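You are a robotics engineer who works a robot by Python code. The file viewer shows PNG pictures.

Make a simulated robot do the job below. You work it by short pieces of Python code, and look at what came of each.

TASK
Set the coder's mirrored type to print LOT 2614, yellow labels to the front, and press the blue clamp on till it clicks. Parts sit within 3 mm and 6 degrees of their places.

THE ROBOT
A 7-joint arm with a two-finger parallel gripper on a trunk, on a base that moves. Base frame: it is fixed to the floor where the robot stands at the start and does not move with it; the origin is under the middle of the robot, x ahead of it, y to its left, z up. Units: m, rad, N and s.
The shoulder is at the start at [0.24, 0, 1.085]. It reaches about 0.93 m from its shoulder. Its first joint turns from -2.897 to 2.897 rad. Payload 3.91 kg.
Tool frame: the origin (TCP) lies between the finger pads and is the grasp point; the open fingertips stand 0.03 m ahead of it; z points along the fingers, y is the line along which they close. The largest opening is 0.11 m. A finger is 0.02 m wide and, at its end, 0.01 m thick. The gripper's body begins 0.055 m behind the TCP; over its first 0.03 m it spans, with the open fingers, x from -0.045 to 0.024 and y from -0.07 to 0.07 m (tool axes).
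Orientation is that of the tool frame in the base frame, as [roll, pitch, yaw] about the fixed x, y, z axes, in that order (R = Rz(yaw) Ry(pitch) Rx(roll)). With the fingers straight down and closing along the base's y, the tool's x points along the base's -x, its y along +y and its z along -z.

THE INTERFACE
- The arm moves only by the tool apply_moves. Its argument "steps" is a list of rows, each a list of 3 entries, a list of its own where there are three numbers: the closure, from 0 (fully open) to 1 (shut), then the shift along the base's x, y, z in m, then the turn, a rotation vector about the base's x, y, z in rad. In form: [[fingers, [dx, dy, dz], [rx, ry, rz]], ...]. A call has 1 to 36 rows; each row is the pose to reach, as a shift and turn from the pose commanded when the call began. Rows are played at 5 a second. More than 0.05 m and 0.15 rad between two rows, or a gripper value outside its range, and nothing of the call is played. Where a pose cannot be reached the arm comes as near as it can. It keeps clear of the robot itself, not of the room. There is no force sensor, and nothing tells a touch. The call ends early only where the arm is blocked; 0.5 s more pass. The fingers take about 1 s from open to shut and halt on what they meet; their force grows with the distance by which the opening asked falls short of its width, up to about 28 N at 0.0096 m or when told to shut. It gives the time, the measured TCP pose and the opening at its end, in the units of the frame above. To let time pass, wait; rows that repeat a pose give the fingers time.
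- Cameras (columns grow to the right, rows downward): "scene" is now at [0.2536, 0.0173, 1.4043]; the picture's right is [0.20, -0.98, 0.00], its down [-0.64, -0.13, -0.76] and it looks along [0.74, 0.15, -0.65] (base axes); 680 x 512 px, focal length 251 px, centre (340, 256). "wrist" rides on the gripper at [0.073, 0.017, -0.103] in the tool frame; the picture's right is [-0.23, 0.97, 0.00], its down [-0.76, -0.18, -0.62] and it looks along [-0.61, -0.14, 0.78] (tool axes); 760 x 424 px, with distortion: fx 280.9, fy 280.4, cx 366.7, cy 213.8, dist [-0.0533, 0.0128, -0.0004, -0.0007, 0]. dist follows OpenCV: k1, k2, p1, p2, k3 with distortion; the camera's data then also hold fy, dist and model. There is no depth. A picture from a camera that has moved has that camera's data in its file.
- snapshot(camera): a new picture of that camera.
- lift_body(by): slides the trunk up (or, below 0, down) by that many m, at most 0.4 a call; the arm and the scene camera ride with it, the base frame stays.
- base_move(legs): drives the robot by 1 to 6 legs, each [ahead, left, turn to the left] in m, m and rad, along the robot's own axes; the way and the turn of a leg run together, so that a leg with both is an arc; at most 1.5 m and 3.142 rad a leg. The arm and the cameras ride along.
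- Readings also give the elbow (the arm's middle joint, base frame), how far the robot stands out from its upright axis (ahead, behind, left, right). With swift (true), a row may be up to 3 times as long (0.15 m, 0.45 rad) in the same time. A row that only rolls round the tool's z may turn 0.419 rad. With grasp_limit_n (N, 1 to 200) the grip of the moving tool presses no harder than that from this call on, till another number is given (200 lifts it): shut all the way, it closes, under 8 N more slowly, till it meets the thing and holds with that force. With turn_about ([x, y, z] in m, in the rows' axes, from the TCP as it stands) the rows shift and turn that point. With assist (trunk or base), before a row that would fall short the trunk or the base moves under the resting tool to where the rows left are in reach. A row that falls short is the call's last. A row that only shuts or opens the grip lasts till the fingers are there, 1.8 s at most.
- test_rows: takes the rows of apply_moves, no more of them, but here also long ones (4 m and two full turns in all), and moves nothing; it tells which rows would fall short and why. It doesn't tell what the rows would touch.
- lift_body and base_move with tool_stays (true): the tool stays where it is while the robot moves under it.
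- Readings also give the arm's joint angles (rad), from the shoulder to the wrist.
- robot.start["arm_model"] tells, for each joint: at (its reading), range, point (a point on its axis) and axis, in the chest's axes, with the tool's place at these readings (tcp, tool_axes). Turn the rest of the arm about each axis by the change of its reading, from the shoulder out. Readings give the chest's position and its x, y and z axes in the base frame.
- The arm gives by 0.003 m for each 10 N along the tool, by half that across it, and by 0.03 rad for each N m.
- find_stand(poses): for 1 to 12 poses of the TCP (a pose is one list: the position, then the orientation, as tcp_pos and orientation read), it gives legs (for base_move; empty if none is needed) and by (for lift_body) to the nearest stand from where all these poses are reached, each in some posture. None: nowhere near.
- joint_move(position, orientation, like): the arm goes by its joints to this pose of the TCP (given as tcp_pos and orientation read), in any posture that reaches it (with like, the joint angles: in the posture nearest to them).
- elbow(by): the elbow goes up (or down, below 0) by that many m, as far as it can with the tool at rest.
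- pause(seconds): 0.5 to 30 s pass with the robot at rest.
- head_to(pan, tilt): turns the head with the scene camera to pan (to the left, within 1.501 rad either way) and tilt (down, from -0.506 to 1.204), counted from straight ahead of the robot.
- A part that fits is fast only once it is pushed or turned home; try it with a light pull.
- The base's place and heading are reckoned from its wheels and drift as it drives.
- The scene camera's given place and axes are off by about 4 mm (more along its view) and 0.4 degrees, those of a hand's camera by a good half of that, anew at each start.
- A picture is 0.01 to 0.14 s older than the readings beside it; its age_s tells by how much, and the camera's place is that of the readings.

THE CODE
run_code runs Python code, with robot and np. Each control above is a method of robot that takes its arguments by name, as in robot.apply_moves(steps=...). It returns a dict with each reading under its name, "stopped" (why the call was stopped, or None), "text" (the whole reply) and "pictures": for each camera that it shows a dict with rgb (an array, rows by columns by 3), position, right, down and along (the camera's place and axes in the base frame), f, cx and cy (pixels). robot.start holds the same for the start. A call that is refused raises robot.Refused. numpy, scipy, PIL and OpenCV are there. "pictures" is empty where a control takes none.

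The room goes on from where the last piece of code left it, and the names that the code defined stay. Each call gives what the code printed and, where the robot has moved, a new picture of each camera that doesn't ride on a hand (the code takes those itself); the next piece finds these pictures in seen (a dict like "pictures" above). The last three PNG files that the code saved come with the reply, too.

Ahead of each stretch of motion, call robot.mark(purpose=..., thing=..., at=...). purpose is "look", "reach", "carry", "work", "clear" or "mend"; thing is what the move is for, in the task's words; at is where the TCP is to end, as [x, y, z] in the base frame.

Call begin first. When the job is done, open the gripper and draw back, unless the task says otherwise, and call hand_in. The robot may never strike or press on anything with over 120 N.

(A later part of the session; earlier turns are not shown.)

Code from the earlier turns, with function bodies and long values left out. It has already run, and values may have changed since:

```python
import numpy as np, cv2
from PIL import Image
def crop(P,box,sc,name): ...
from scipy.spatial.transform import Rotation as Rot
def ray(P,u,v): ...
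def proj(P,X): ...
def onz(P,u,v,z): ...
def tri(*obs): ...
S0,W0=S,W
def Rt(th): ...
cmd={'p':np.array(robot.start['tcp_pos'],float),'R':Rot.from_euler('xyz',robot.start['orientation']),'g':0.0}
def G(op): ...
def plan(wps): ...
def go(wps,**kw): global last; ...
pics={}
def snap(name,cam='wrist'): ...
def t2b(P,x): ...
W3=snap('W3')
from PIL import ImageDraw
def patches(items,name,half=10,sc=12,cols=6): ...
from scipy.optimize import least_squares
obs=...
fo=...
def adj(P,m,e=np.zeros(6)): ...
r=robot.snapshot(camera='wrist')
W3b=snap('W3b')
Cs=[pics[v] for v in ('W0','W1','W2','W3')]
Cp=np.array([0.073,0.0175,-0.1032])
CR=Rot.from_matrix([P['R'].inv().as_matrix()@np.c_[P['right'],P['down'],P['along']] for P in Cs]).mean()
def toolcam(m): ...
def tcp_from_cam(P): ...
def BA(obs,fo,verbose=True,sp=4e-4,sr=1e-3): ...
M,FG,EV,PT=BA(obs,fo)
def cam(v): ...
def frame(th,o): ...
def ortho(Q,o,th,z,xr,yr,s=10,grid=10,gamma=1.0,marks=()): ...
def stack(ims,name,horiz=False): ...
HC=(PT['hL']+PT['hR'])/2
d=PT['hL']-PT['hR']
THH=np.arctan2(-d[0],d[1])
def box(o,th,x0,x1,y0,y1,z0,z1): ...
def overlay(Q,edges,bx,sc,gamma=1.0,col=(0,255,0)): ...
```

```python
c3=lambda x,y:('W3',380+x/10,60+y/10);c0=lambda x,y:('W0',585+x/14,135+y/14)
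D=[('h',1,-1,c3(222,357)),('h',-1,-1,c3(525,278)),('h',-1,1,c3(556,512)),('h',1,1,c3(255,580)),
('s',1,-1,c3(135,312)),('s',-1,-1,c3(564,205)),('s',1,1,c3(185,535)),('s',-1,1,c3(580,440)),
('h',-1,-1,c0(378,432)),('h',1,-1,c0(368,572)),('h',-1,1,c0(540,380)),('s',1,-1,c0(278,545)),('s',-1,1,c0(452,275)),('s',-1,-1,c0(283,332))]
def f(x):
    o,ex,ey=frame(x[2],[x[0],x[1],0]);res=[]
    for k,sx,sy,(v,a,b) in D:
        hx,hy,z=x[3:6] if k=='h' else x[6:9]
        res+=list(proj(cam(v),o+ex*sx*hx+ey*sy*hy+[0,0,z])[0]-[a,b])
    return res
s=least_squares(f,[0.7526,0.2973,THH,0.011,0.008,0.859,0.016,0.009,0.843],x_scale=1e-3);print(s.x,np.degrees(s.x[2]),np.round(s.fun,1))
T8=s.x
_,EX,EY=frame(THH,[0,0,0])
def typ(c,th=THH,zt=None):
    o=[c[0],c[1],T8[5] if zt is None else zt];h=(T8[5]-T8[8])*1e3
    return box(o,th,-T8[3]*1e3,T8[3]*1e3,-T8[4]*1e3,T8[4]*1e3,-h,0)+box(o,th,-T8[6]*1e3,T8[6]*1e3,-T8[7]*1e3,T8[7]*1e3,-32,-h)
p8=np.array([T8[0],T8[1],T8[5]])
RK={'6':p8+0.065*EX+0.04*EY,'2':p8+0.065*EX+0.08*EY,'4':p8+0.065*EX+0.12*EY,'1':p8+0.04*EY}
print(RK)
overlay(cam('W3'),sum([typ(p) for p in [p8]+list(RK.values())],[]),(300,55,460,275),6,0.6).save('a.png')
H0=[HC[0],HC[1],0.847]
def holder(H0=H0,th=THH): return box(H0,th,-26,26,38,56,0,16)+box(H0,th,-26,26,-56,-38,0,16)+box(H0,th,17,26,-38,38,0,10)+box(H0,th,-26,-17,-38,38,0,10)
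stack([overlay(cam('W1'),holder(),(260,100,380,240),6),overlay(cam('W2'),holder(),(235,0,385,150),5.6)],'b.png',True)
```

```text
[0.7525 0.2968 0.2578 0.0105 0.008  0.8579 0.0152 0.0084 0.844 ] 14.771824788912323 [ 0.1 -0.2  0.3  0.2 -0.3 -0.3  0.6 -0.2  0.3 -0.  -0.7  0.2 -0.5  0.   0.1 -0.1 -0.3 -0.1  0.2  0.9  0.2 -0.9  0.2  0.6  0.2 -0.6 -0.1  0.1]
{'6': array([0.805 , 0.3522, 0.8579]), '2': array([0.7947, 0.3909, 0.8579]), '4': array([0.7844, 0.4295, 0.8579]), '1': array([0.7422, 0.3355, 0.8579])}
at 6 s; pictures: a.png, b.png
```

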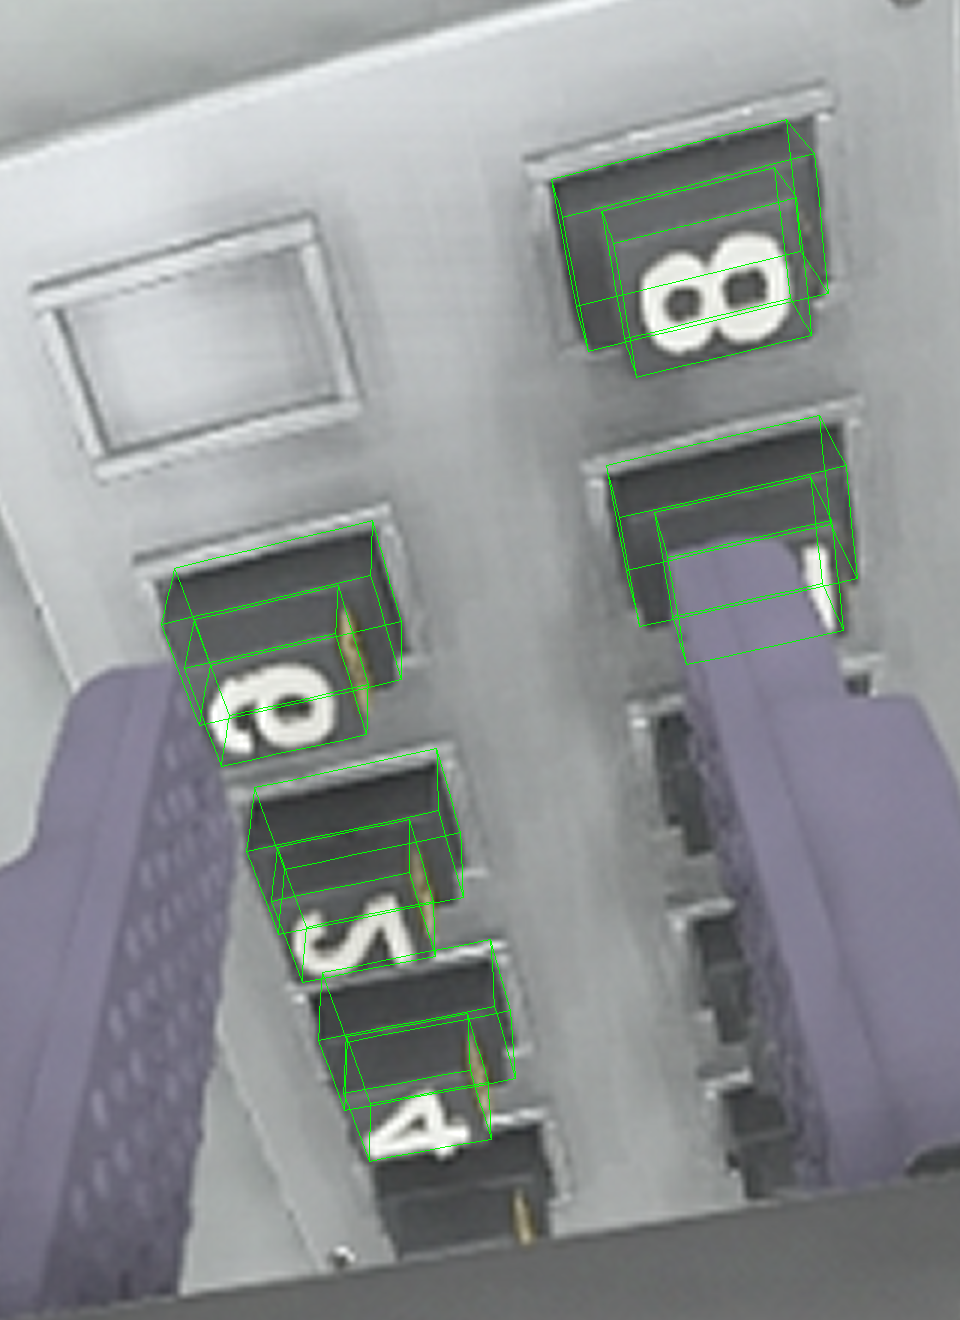

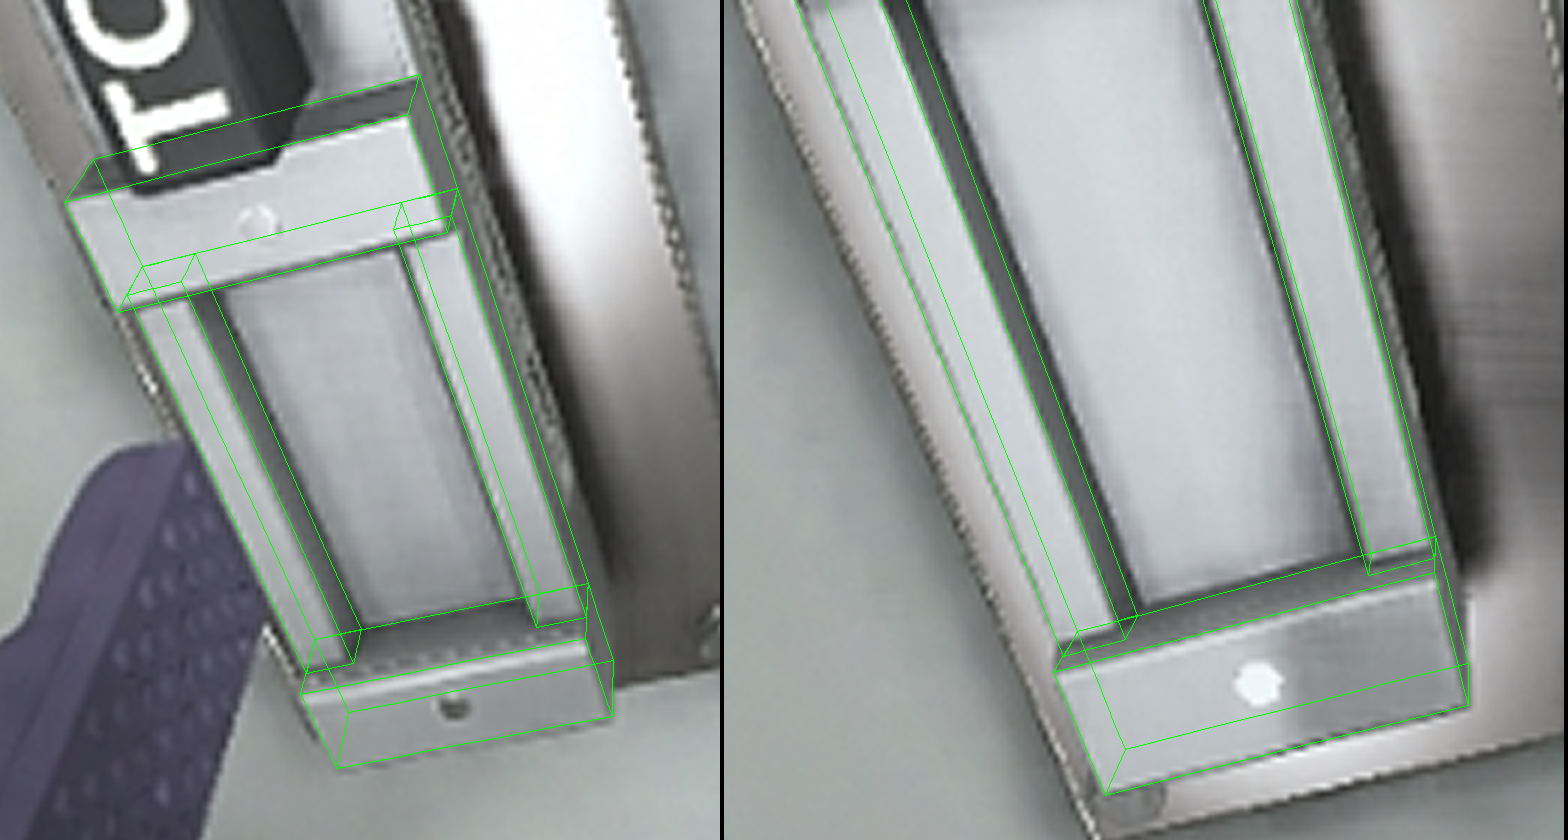

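```python
TH=np.radians(14.9);RG=Rt(TH);Z=np.array([0,0,1.])
def gp(k,z): 
    p=RK[k]+0.003*EY;return np.array([p[0],p[1],z])
robot.mark(purpose='reach',thing='type 2',at=gp('2',0.8765).tolist())
r=go([(gp('2',0.925)-0.012*EY,RG,G(0.038),0.04),(gp('2',0.900),RG,None,0.02)])
W4=snap('W4');print(tcp_from_cam(W4)[0])
def fingers(P,o=None):
    p,R=tcp_from_cam(P);o=(P['open'] if o is None else o)/2+FG[1];E=[]
    for s in(-1,1):
        c=[p+R.apply([a,s*o,z]) for a,z in((FG[0],0.0),(FG[0],FG[2]),(-FG[0],FG[2]),(-FG[0],0.0))]
        E+=[(c[i],c[i+1]) for i in range(3)]
    return E
stack([overlay(cam('W4'),typ(RK['2'])+typ(RK['6'])+typ(RK['4'])+fingers(W4),(305,60,445,250),5,0.6),overlay(cam('W4'),[],(305,60,445,250),5,0.6)],'a.png',True)
ortho(cam('W4'),RK['2'],TH,RK['2'][2],(-25,25),(-60,55),s=12,gamma=0.6,marks=[(-10.5,10.5,y-8,y+8) for y in(-40,0,40)]).save('b.png')
```

```text
4 rows; stopped None tcp [0.7921, 0.3926, 0.8995] err mm [-1.8 -1.2 -0.5] rot err [ 0.0007 -0.0025 -0.0003] open 0.0383 t 7.2
[0.7922 0.392  0.9   ]
at 7 s; pictures: scene, a.png, b.png
```

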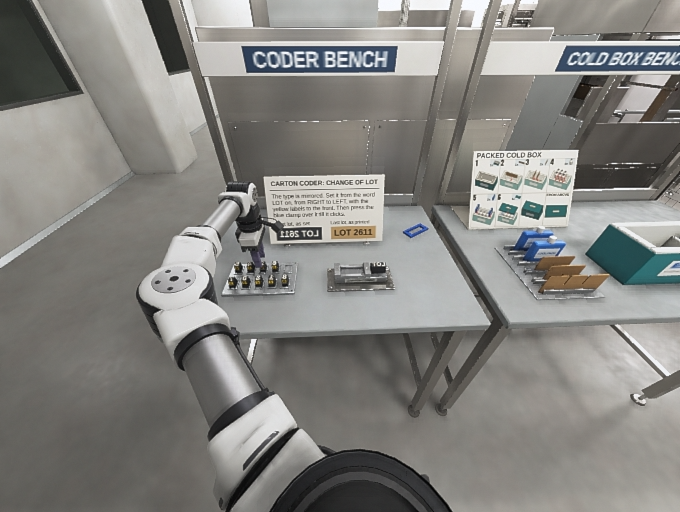

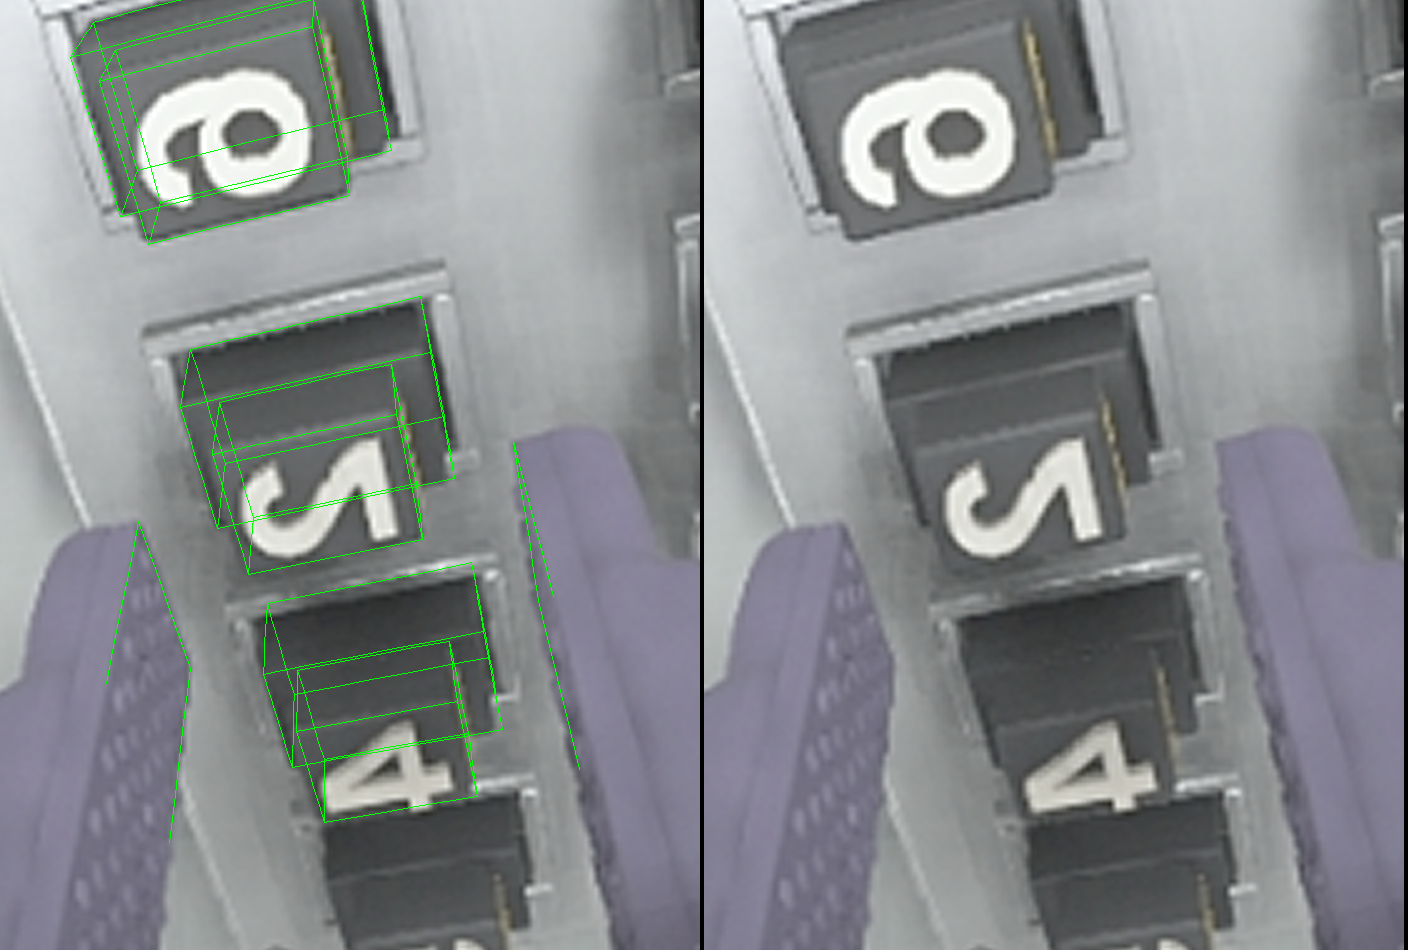

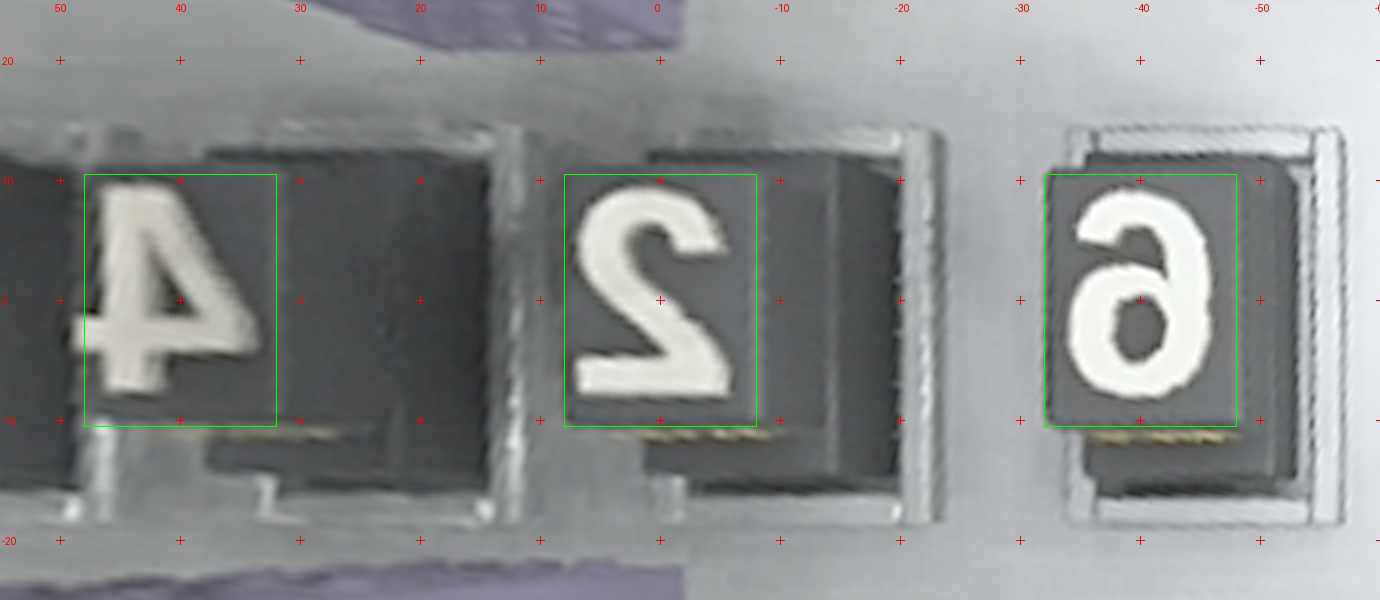

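```python
for k in '624': RK[k]=RK[k]+0.0004*EX
def rel(p,o): d=np.array(p)-o;return np.round(np.array([d@EX,d@EY,d[2]])*1e3,1)
r=go([(gp('2',0.8765)+[0.0008,0.0005,0],None,G(0.032),0.012)])
W5=snap('W5');print(rel(tcp_from_cam(W5)[0],RK['2']),rel(W5['tcp'],RK['2']))
stack([overlay(cam('W5'),typ(RK['2'])+fingers(W5),(305,90,445,250),5,0.6),overlay(cam('W5'),[],(305,90,445,250),5,0.6)],'a.png',True)
```

```text
2 rows; stopped None tcp [0.7952, 0.3942, 0.8784] err mm [ 0.1 -0.2  1.9] rot err [ 0.0007 -0.0025 -0.0003] open 0.0321 t 8.3
[ 0.9  2.7 21.2] [ 0.9  3.1 20.5]
at 8 s; pictures: scene, a.png
```

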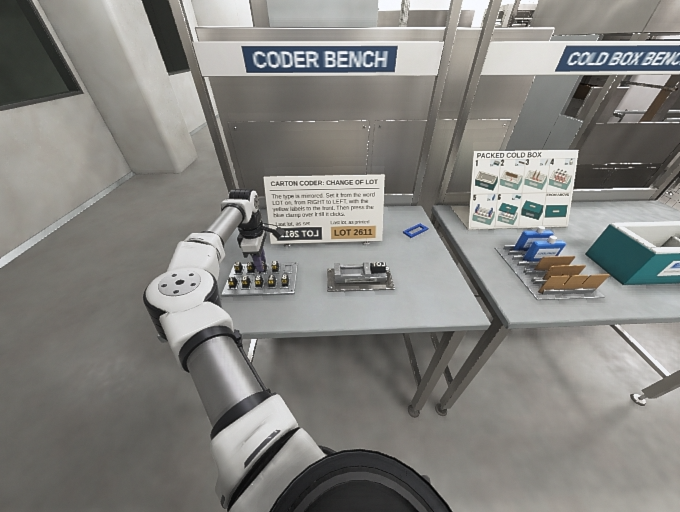

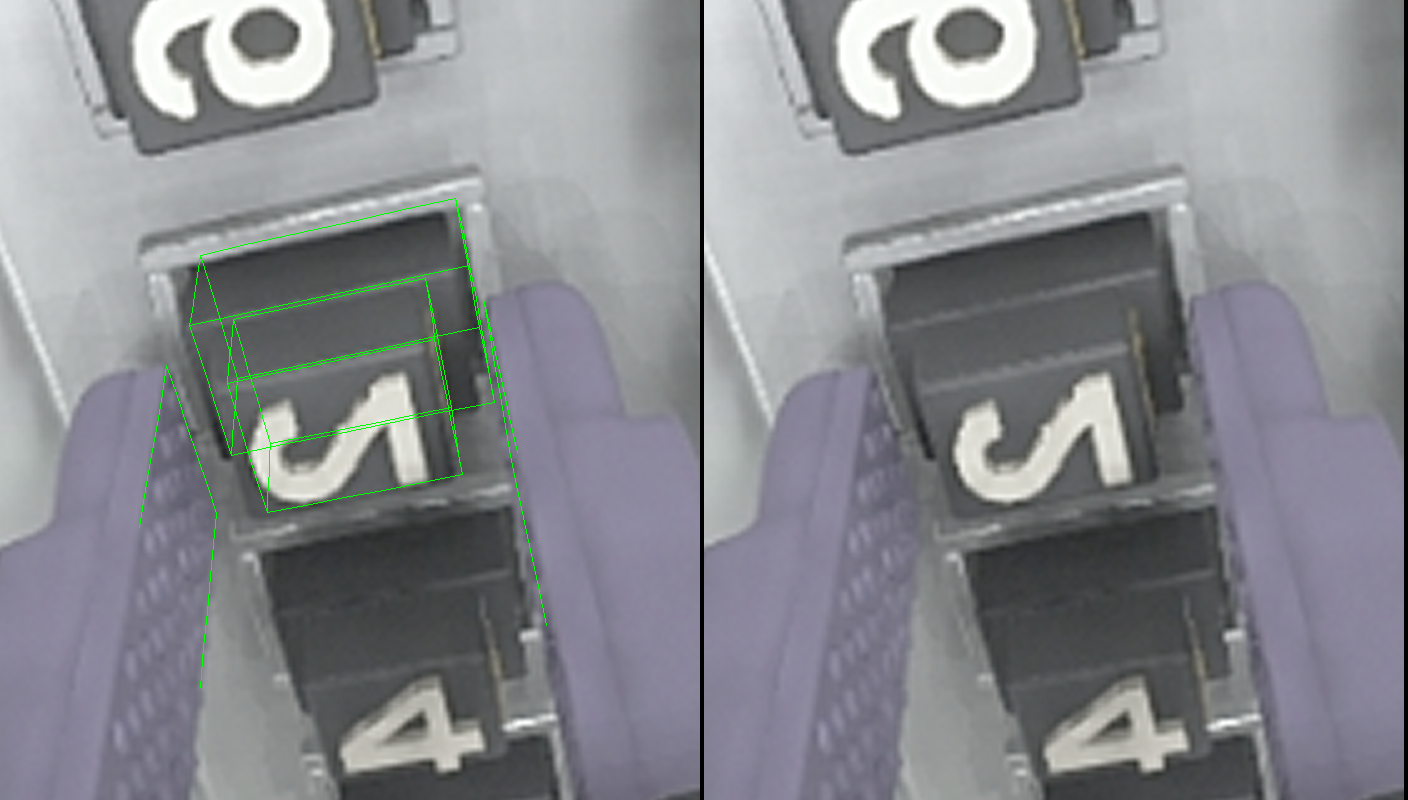

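```python
W5b=snap('W5b');print(W5b['position']-W5['position'])
stack([ortho(cam(v),RK['2'],TH,RK['2'][2],(-22,22),(-60,55),s=12,gamma=0.6,marks=[(-10.5,10.5,y-8,y+8) for y in(-40,0,40)]) for v in('W5','W5b')],'b.png')
```

```text
[0. 0. 0.]
at 8 s; pictures: b.png
```

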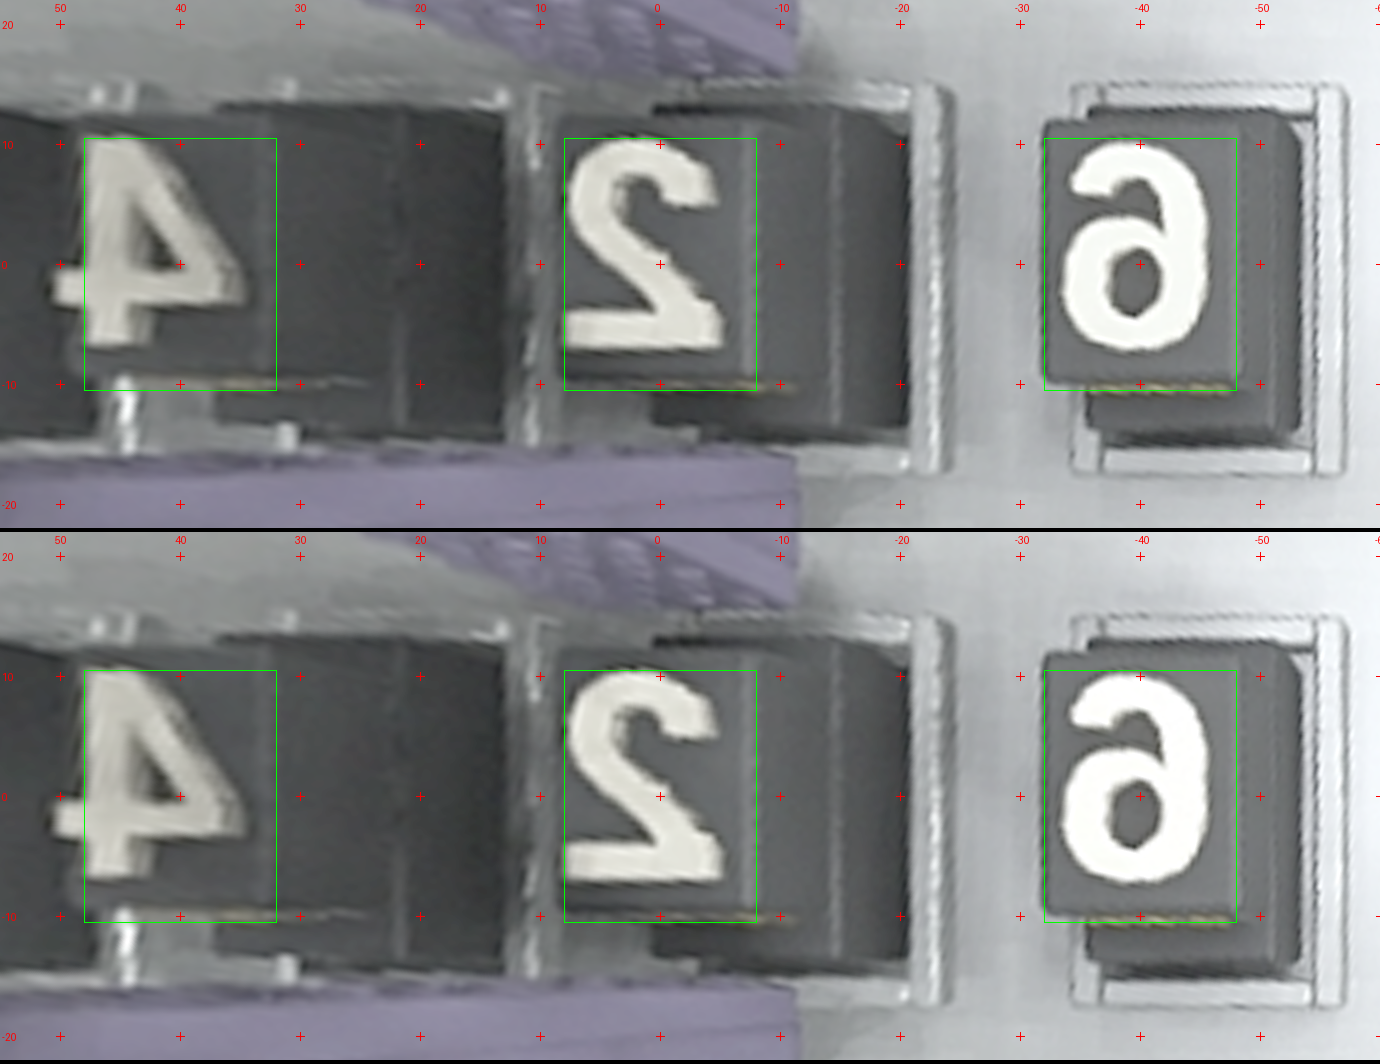

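```python
HC0=np.array([HC[0],HC[1],0.847])
def hp(x,y,z): p=HC0+EX*x/1e3+EY*y/1e3;return np.array([p[0],p[1],z])
robot.mark(purpose='reach',thing='type 2',at=cmd['p'].tolist())
r=go([(None,None,G(0.012),0.01)])
W6=snap('W6')
p=cmd['p'].copy();tgt=hp(0,-25+3,0.920)
robot.mark(purpose='carry',thing='type 2',at=hp(0,-24,0.8975).tolist())
if 0.016<r['opening']<0.024:
    r=go([(p+0.015*Z,None,None,0.02),(p+0.048*Z,None,None,0.04),(p+0.062*Z-0.03*EY,None,None,0.045),(tgt+0.035*EY+0.018*Z,None,None,0.048),(tgt+0.008*EY+0.008*Z,None,None,0.04),(tgt,None,None,0.02)])
    W7=snap('W7');print(rel(tcp_from_cam(W7)[0],HC0),rel(W7['tcp'],HC0))
    stack([overlay(cam('W6'),[],(305,90,445,250),5,0.6),overlay(cam('W7'),[],(305,90,445,250),5,0.6)],'a.png',True)
    overlay(cam('W7'),holder(),(270,20,480,280),5,0.7).save('b.png')
```

```text
1 rows; stopped None tcp [0.7952, 0.3942, 0.8781] err mm [ 0.1 -0.2  1.6] rot err [ 0.0007 -0.0025 -0.0003] open 0.0212 t 9.3
11 rows; stopped None tcp [0.8303, 0.0771, 0.9201] err mm [-2.2 -1.2  0.1] rot err [-0.0013 -0.003  -0.0003] open 0.0207 t 11.9
[ -3.  -23.7  72.8] [ -2.5 -22.6  73.1]
at 12 s; pictures: scene, a.png, b.png
```

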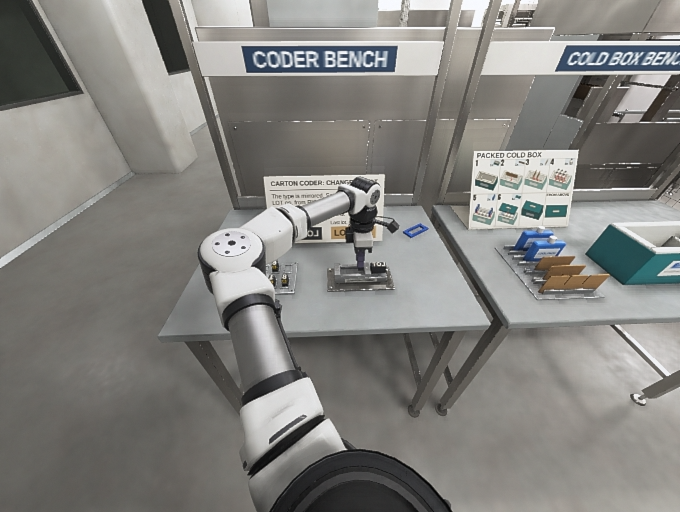

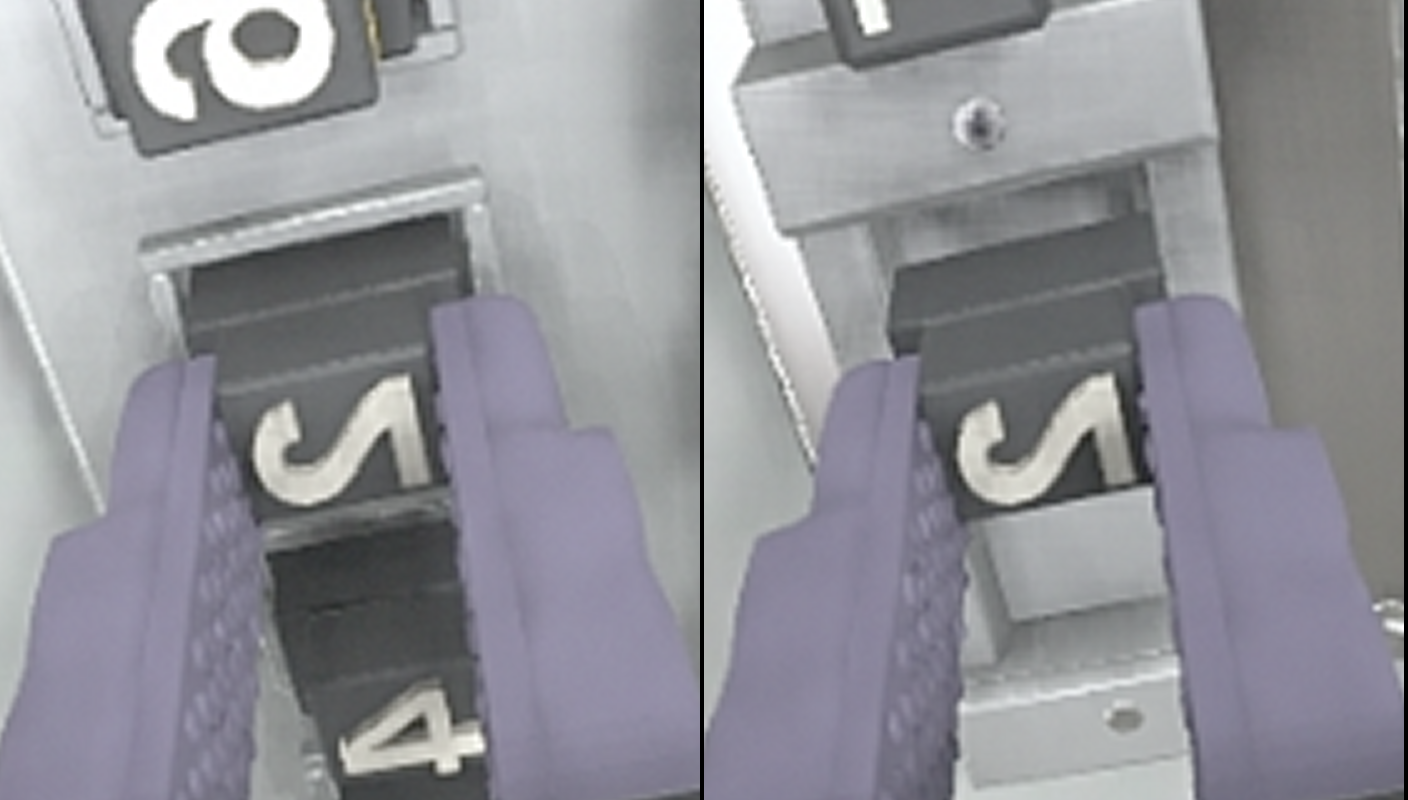

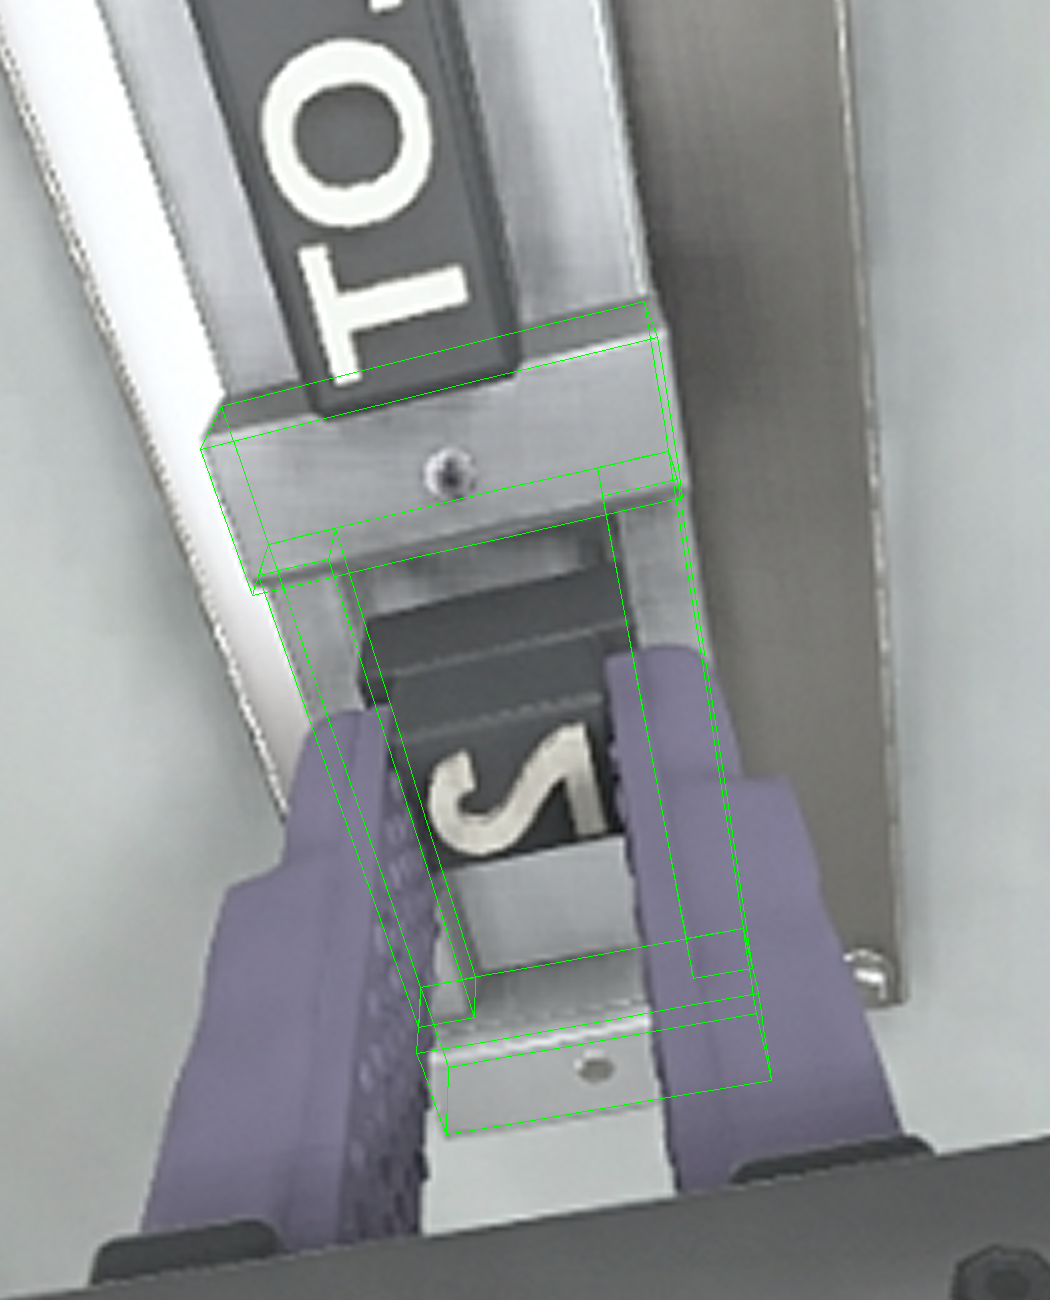

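```python
c7=lambda x,y:('W7',270+x/5,20+y/5);c1=lambda x,y:('W1',210+x/5,y/5);c2=lambda x,y:('W2',230+x/6,y/6)
new=[('hR',)+c7(450,474),('hL',)+c7(594,1069),('O',)+c7(347,134),('O',)+c1(357,503),('Tb',)+c7(464,283),('Tb',)+c1(438,583),('Tl',)+c7(346,381),('Tl',)+c1(372,645),
('bRfr',)+c7(666,326),('bRfr',)+c1(594,597),('bRbl',)+c7(252,582),('bRbl',)+c1(352,757),('bRfl',)+c7(688,492),('bRfl',)+c1(627,693),
('fl',)+c7(478,968),('fl',)+c1(552,1020),('fl',)+c2(480,650),('pFL',)+c7(905,1002),('pFL',)+c1(897,1047),('pFL',)+c2(1055,762),
('bLbl',)+c7(446,1134),('bLbl',)+c2(436,857),('bLbl',)+c1(529,1142)]
patches([(a+b,pics[b],u,v) for a,b,u,v in new],'a.png')
M,FG,EV,PT=BA(obs+new,fo,sp=8e-4,sr=1.2e-3)
for n in('hR','hL','O','Tb','Tl','bRfr','bRbl','bRfl','fl','pFL','bLbl'):print(n,rel(PT[n],HC0))
overlay(cam('W7'),[],(335,125,405,200),14,0.6).save('b.png')
```

```text
hR W0 [-0.11  0.03]; hR W1 [ 0.08 -0.02]; hL W0 [0.  0.1]; hL W1 [-0.31  0.26]; hL W2 [0.13 0.08]; rFR W0 [-0.07  0.02]; rFR W2 [-0.19 -0.01]; rFR W3 [0.14 0.05]; d8 W0 [ 0.05 -0.02]; d8 W3 [-0.02 -0.03]; d6 W3 [-0.1  -0.22]; d6 W0 [ 0.37 -0.1 ]; sgBL W0 [-0.26  0.09]; sgBL W3 [0.09 0.17]; dkBL W0 [ 0. -0.]; dkBL W3 [-0. -0.]; dkBR W2 [-0.03  0.02]; dkBR W1 [ 0.03 -0.02]; orBL W1 [ 0.09 -0.07]; orBL W2 [-0.07  0.05]; orTL W1 [-0.03  0.03]; orTL W2 [ 0.02 -0.02]; hR W7 [-0.05  0.05]; hL W7 [ 0.1  -0.28]; O W7 [-0.02 -0.02]; O W1 [0.03 0.03]; Tb W7 [-0.08 -0.13]; Tb W1 [0.13 0.21]; Tl W7 [0.06 0.1 ]; Tl W1 [-0.1  -0.16]; bRfr W7 [0.11 0.26]; bRfr W1 [-0.19 -0.45]; bRbl W7 [0.06 0.17]; bRbl W1 [-0.09 -0.26]; bRfl W7 [-0.04 -0.14]; bRfl W1 [0.06 0.22]; fl W7 [ 0.04 -0.09]; fl W1 [0.12 0.09]; fl W2 [-0.13  0.03]; pFL W7 [ 0.19 -0.09]; pFL W1 [0.22 0.03]; pFL W2 [-0.38  0.07]; bLbl W7 [-0.42  0.16]; bLbl W2 [ 0.4  -0.21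]; bLbl W1 [-0.01  0.07]; 1 -1 W0 [-0.36 -0.14]; 1 1 W0 [-0.06  0.12]; 1 -1 W1 [ 0.14 -0.17]; 1 1 W1 [0.13 0.04]; 1 -1 W2 [-0.11 -0.02]; 1 1 W2 [-0.09  0.14]; 1 -1 W3 [ 0.21 -0.33]; 1 1 W3 [0.15 0.27]; -1 -1 W0 [-0.02  0.2 ]; -1 1 W0 [-0.27 -1.15]; -1 -1 W2 [0.17 0.79]; 
cost 17.426748264255398 m [ 2.3036 -3.2567  1.4773  2.1788 -1.4961  2.0762] sd [0.7319 0.4107 1.2857 2.0909 2.6375 1.7971] fg [ 9.6869  0.6461 29.7729]
{'W0': [0.05, 0.01, 0.49, 0.21, -0.24, -0.18, -0.07], 'W1': [-0.1, -0.61, 0.29, 0.02, 0.31, -0.02, 0.02], 'W2': [0.79, 0.41, -0.67, 0.11, -0.54, -0.37, 0.05], 'W3': [-0.65, -0.49, -0.1, -0.03, 0.16, 0.15, 0.11], 'W7': [-0.05, 0.7, -0.03, -0.11, 0.01, 0.14, 0.0]}
O [0.8475 0.019  0.8794]
Tb [0.8369 0.0311 0.8794]
Tl [0.8479 0.0396 0.8825]
bLbl [0.8378 0.1611 0.8629]
bRbl [0.8623 0.0708 0.8582]
bRfl [0.8108 0.0567 0.8615]
bRfr [0.8154 0.0384 0.8634]
d6 [0.8026 0.3517 0.8596]
d8 [0.7527 0.2969 0.8589]
dkBL [0.9414 0.4042 0.842 ]
dkBR [0.9818 0.2396 0.8436]
fl [0.8329 0.14   0.8462]
hL [0.8151 0.1439 0.865 ]
hR [0.8382 0.0547 0.8642]
orBL [0.9885 0.2051 0.8462]
orTL [1.0099 0.2131 0.8862]
pFL [0.7543 0.1621 0.8255]
rFR [0.7282 0.2682 0.828 ]
sgBL [0.9302 0.4262 0.8316]
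hR [ -0.6 -46.3  17.2]
hL [ 0.1 45.8 18. ]
O [ -0.8 -83.2  32.4]
Tb [ -7.9 -68.7  32.4]
Tl [  4.9 -63.3  35.5]
bRfr [-26.8 -56.1  16.4]
bRbl [ 26.9 -36.9  11.2]
bRfl [-26.5 -37.2  14.5]
fl [16.3 37.5 -0.8]
pFL [-54.   79.2 -21.5]
bLbl [26.4 56.6 15.9]
at 12 s; pictures: a.png, b.png
```

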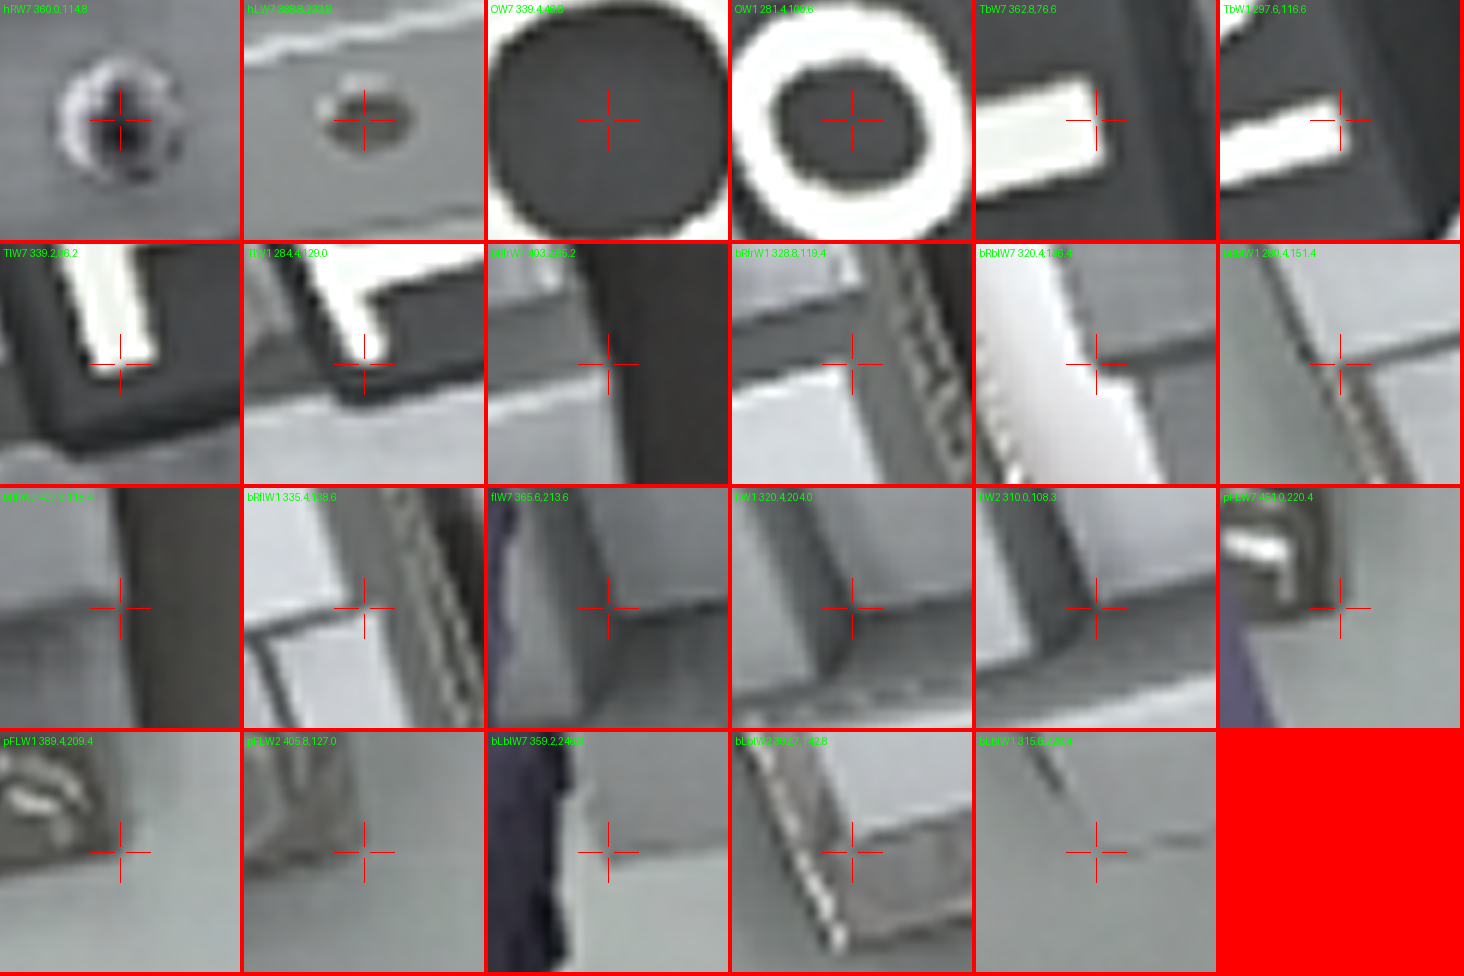

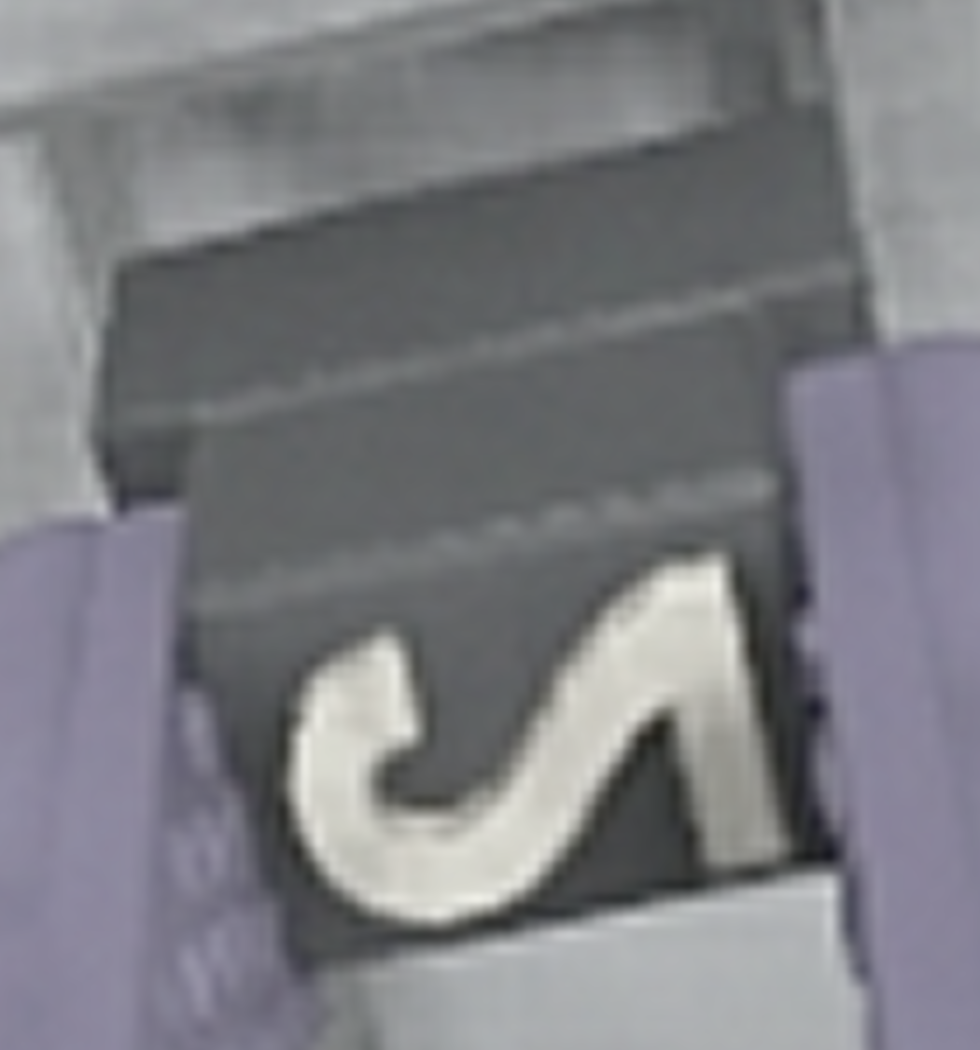

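```python
TC=toolcam(M)
cb=lambda x,y:(335+x/14,125+y/14)
# sx=+1 back (tool -y), sy=+1 left (tool -x)
D=[('b',1,-1,cb(118,265)),('b',-1,-1,cb(828,103)),('s',1,-1,cb(95,435)),('s',-1,-1,cb(858,265)),('h',1,-1,cb(186,605)),('h',-1,-1,cb(783,480)),('h',1,1,cb(303,968))]
def f(x):
    cx,cy,zt,hx,hy,fx,fy,hh,H=x;res=[]
    for k,sx,sy,uv in D:
        a,b,z={'h':(hx,hy,zt),'s':(fx,fy,zt+hh),'b':(fx,fy,zt+H)}[k]
        res+=list((proj(TC,[cx-sy*b,cy-sx*a,z])[0]-uv)/0.4)
    return res+[(zt-0.019)/0.001,(fy-hy-0.0004)/0.0003,(H-0.031)/0.002,(hh-0.0145)/0.001]
s=least_squares(f,[0.002,0,0.019,0.011,0.008,0.0155,0.0085,0.014,0.031],x_scale=1e-3);print(s.x*1e3,np.round(s.fun,1))
TY=s.x
def truetcp(v):
    Q=cam(v);R=Rot.from_matrix(np.c_[Q['right'],Q['down'],Q['along']])*(Rot.from_rotvec(M[3:6])*CR).inv();return Q['position']-R.apply(Cp+M[:3]),R
HC1=(PT['hL']+PT['hR'])/2;HC1[2]=0.847;d=PT['hL']-PT['hR'];print(rel(HC1,HC0),np.degrees(np.arctan2(-d[0],d[1])))
p,R=truetcp('W7');print('tcp',rel(p,HC1),'cmd',rel(cmd['p'],HC1),'type bottom',rel(p+R.apply([TY[0],TY[1],TY[2]+TY[8]]),HC1),(R*RG.inv()).as_rotvec())
stack([ortho(cam('W7'),HC1,TH,z,(-32,32),(-65,65),s=10) for z in(0.863,0.856)],'a.png')
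```

```text
[ 3.2295  0.0846 19.1423 10.5064  7.9369 14.6675  8.373  14.1663 29.2718] [ 0.8 -0.6  0.5  0.4  0.1 -0.6  0.7  0.4 -0.3 -0.1 -0.9  0.2 -0.7  0.2  0.1  0.1 -0.9 -0.3]
[-0.2 -0.2  0. ] 14.510084078651401
tcp [ -2.6 -22.8  72.7] cmd [  0.2 -21.8  73. ] type bottom [ -2.7 -26.   24.3] [ 0.0007 -0.0009 -0.0004]
at 12 s; pictures: a.png
```

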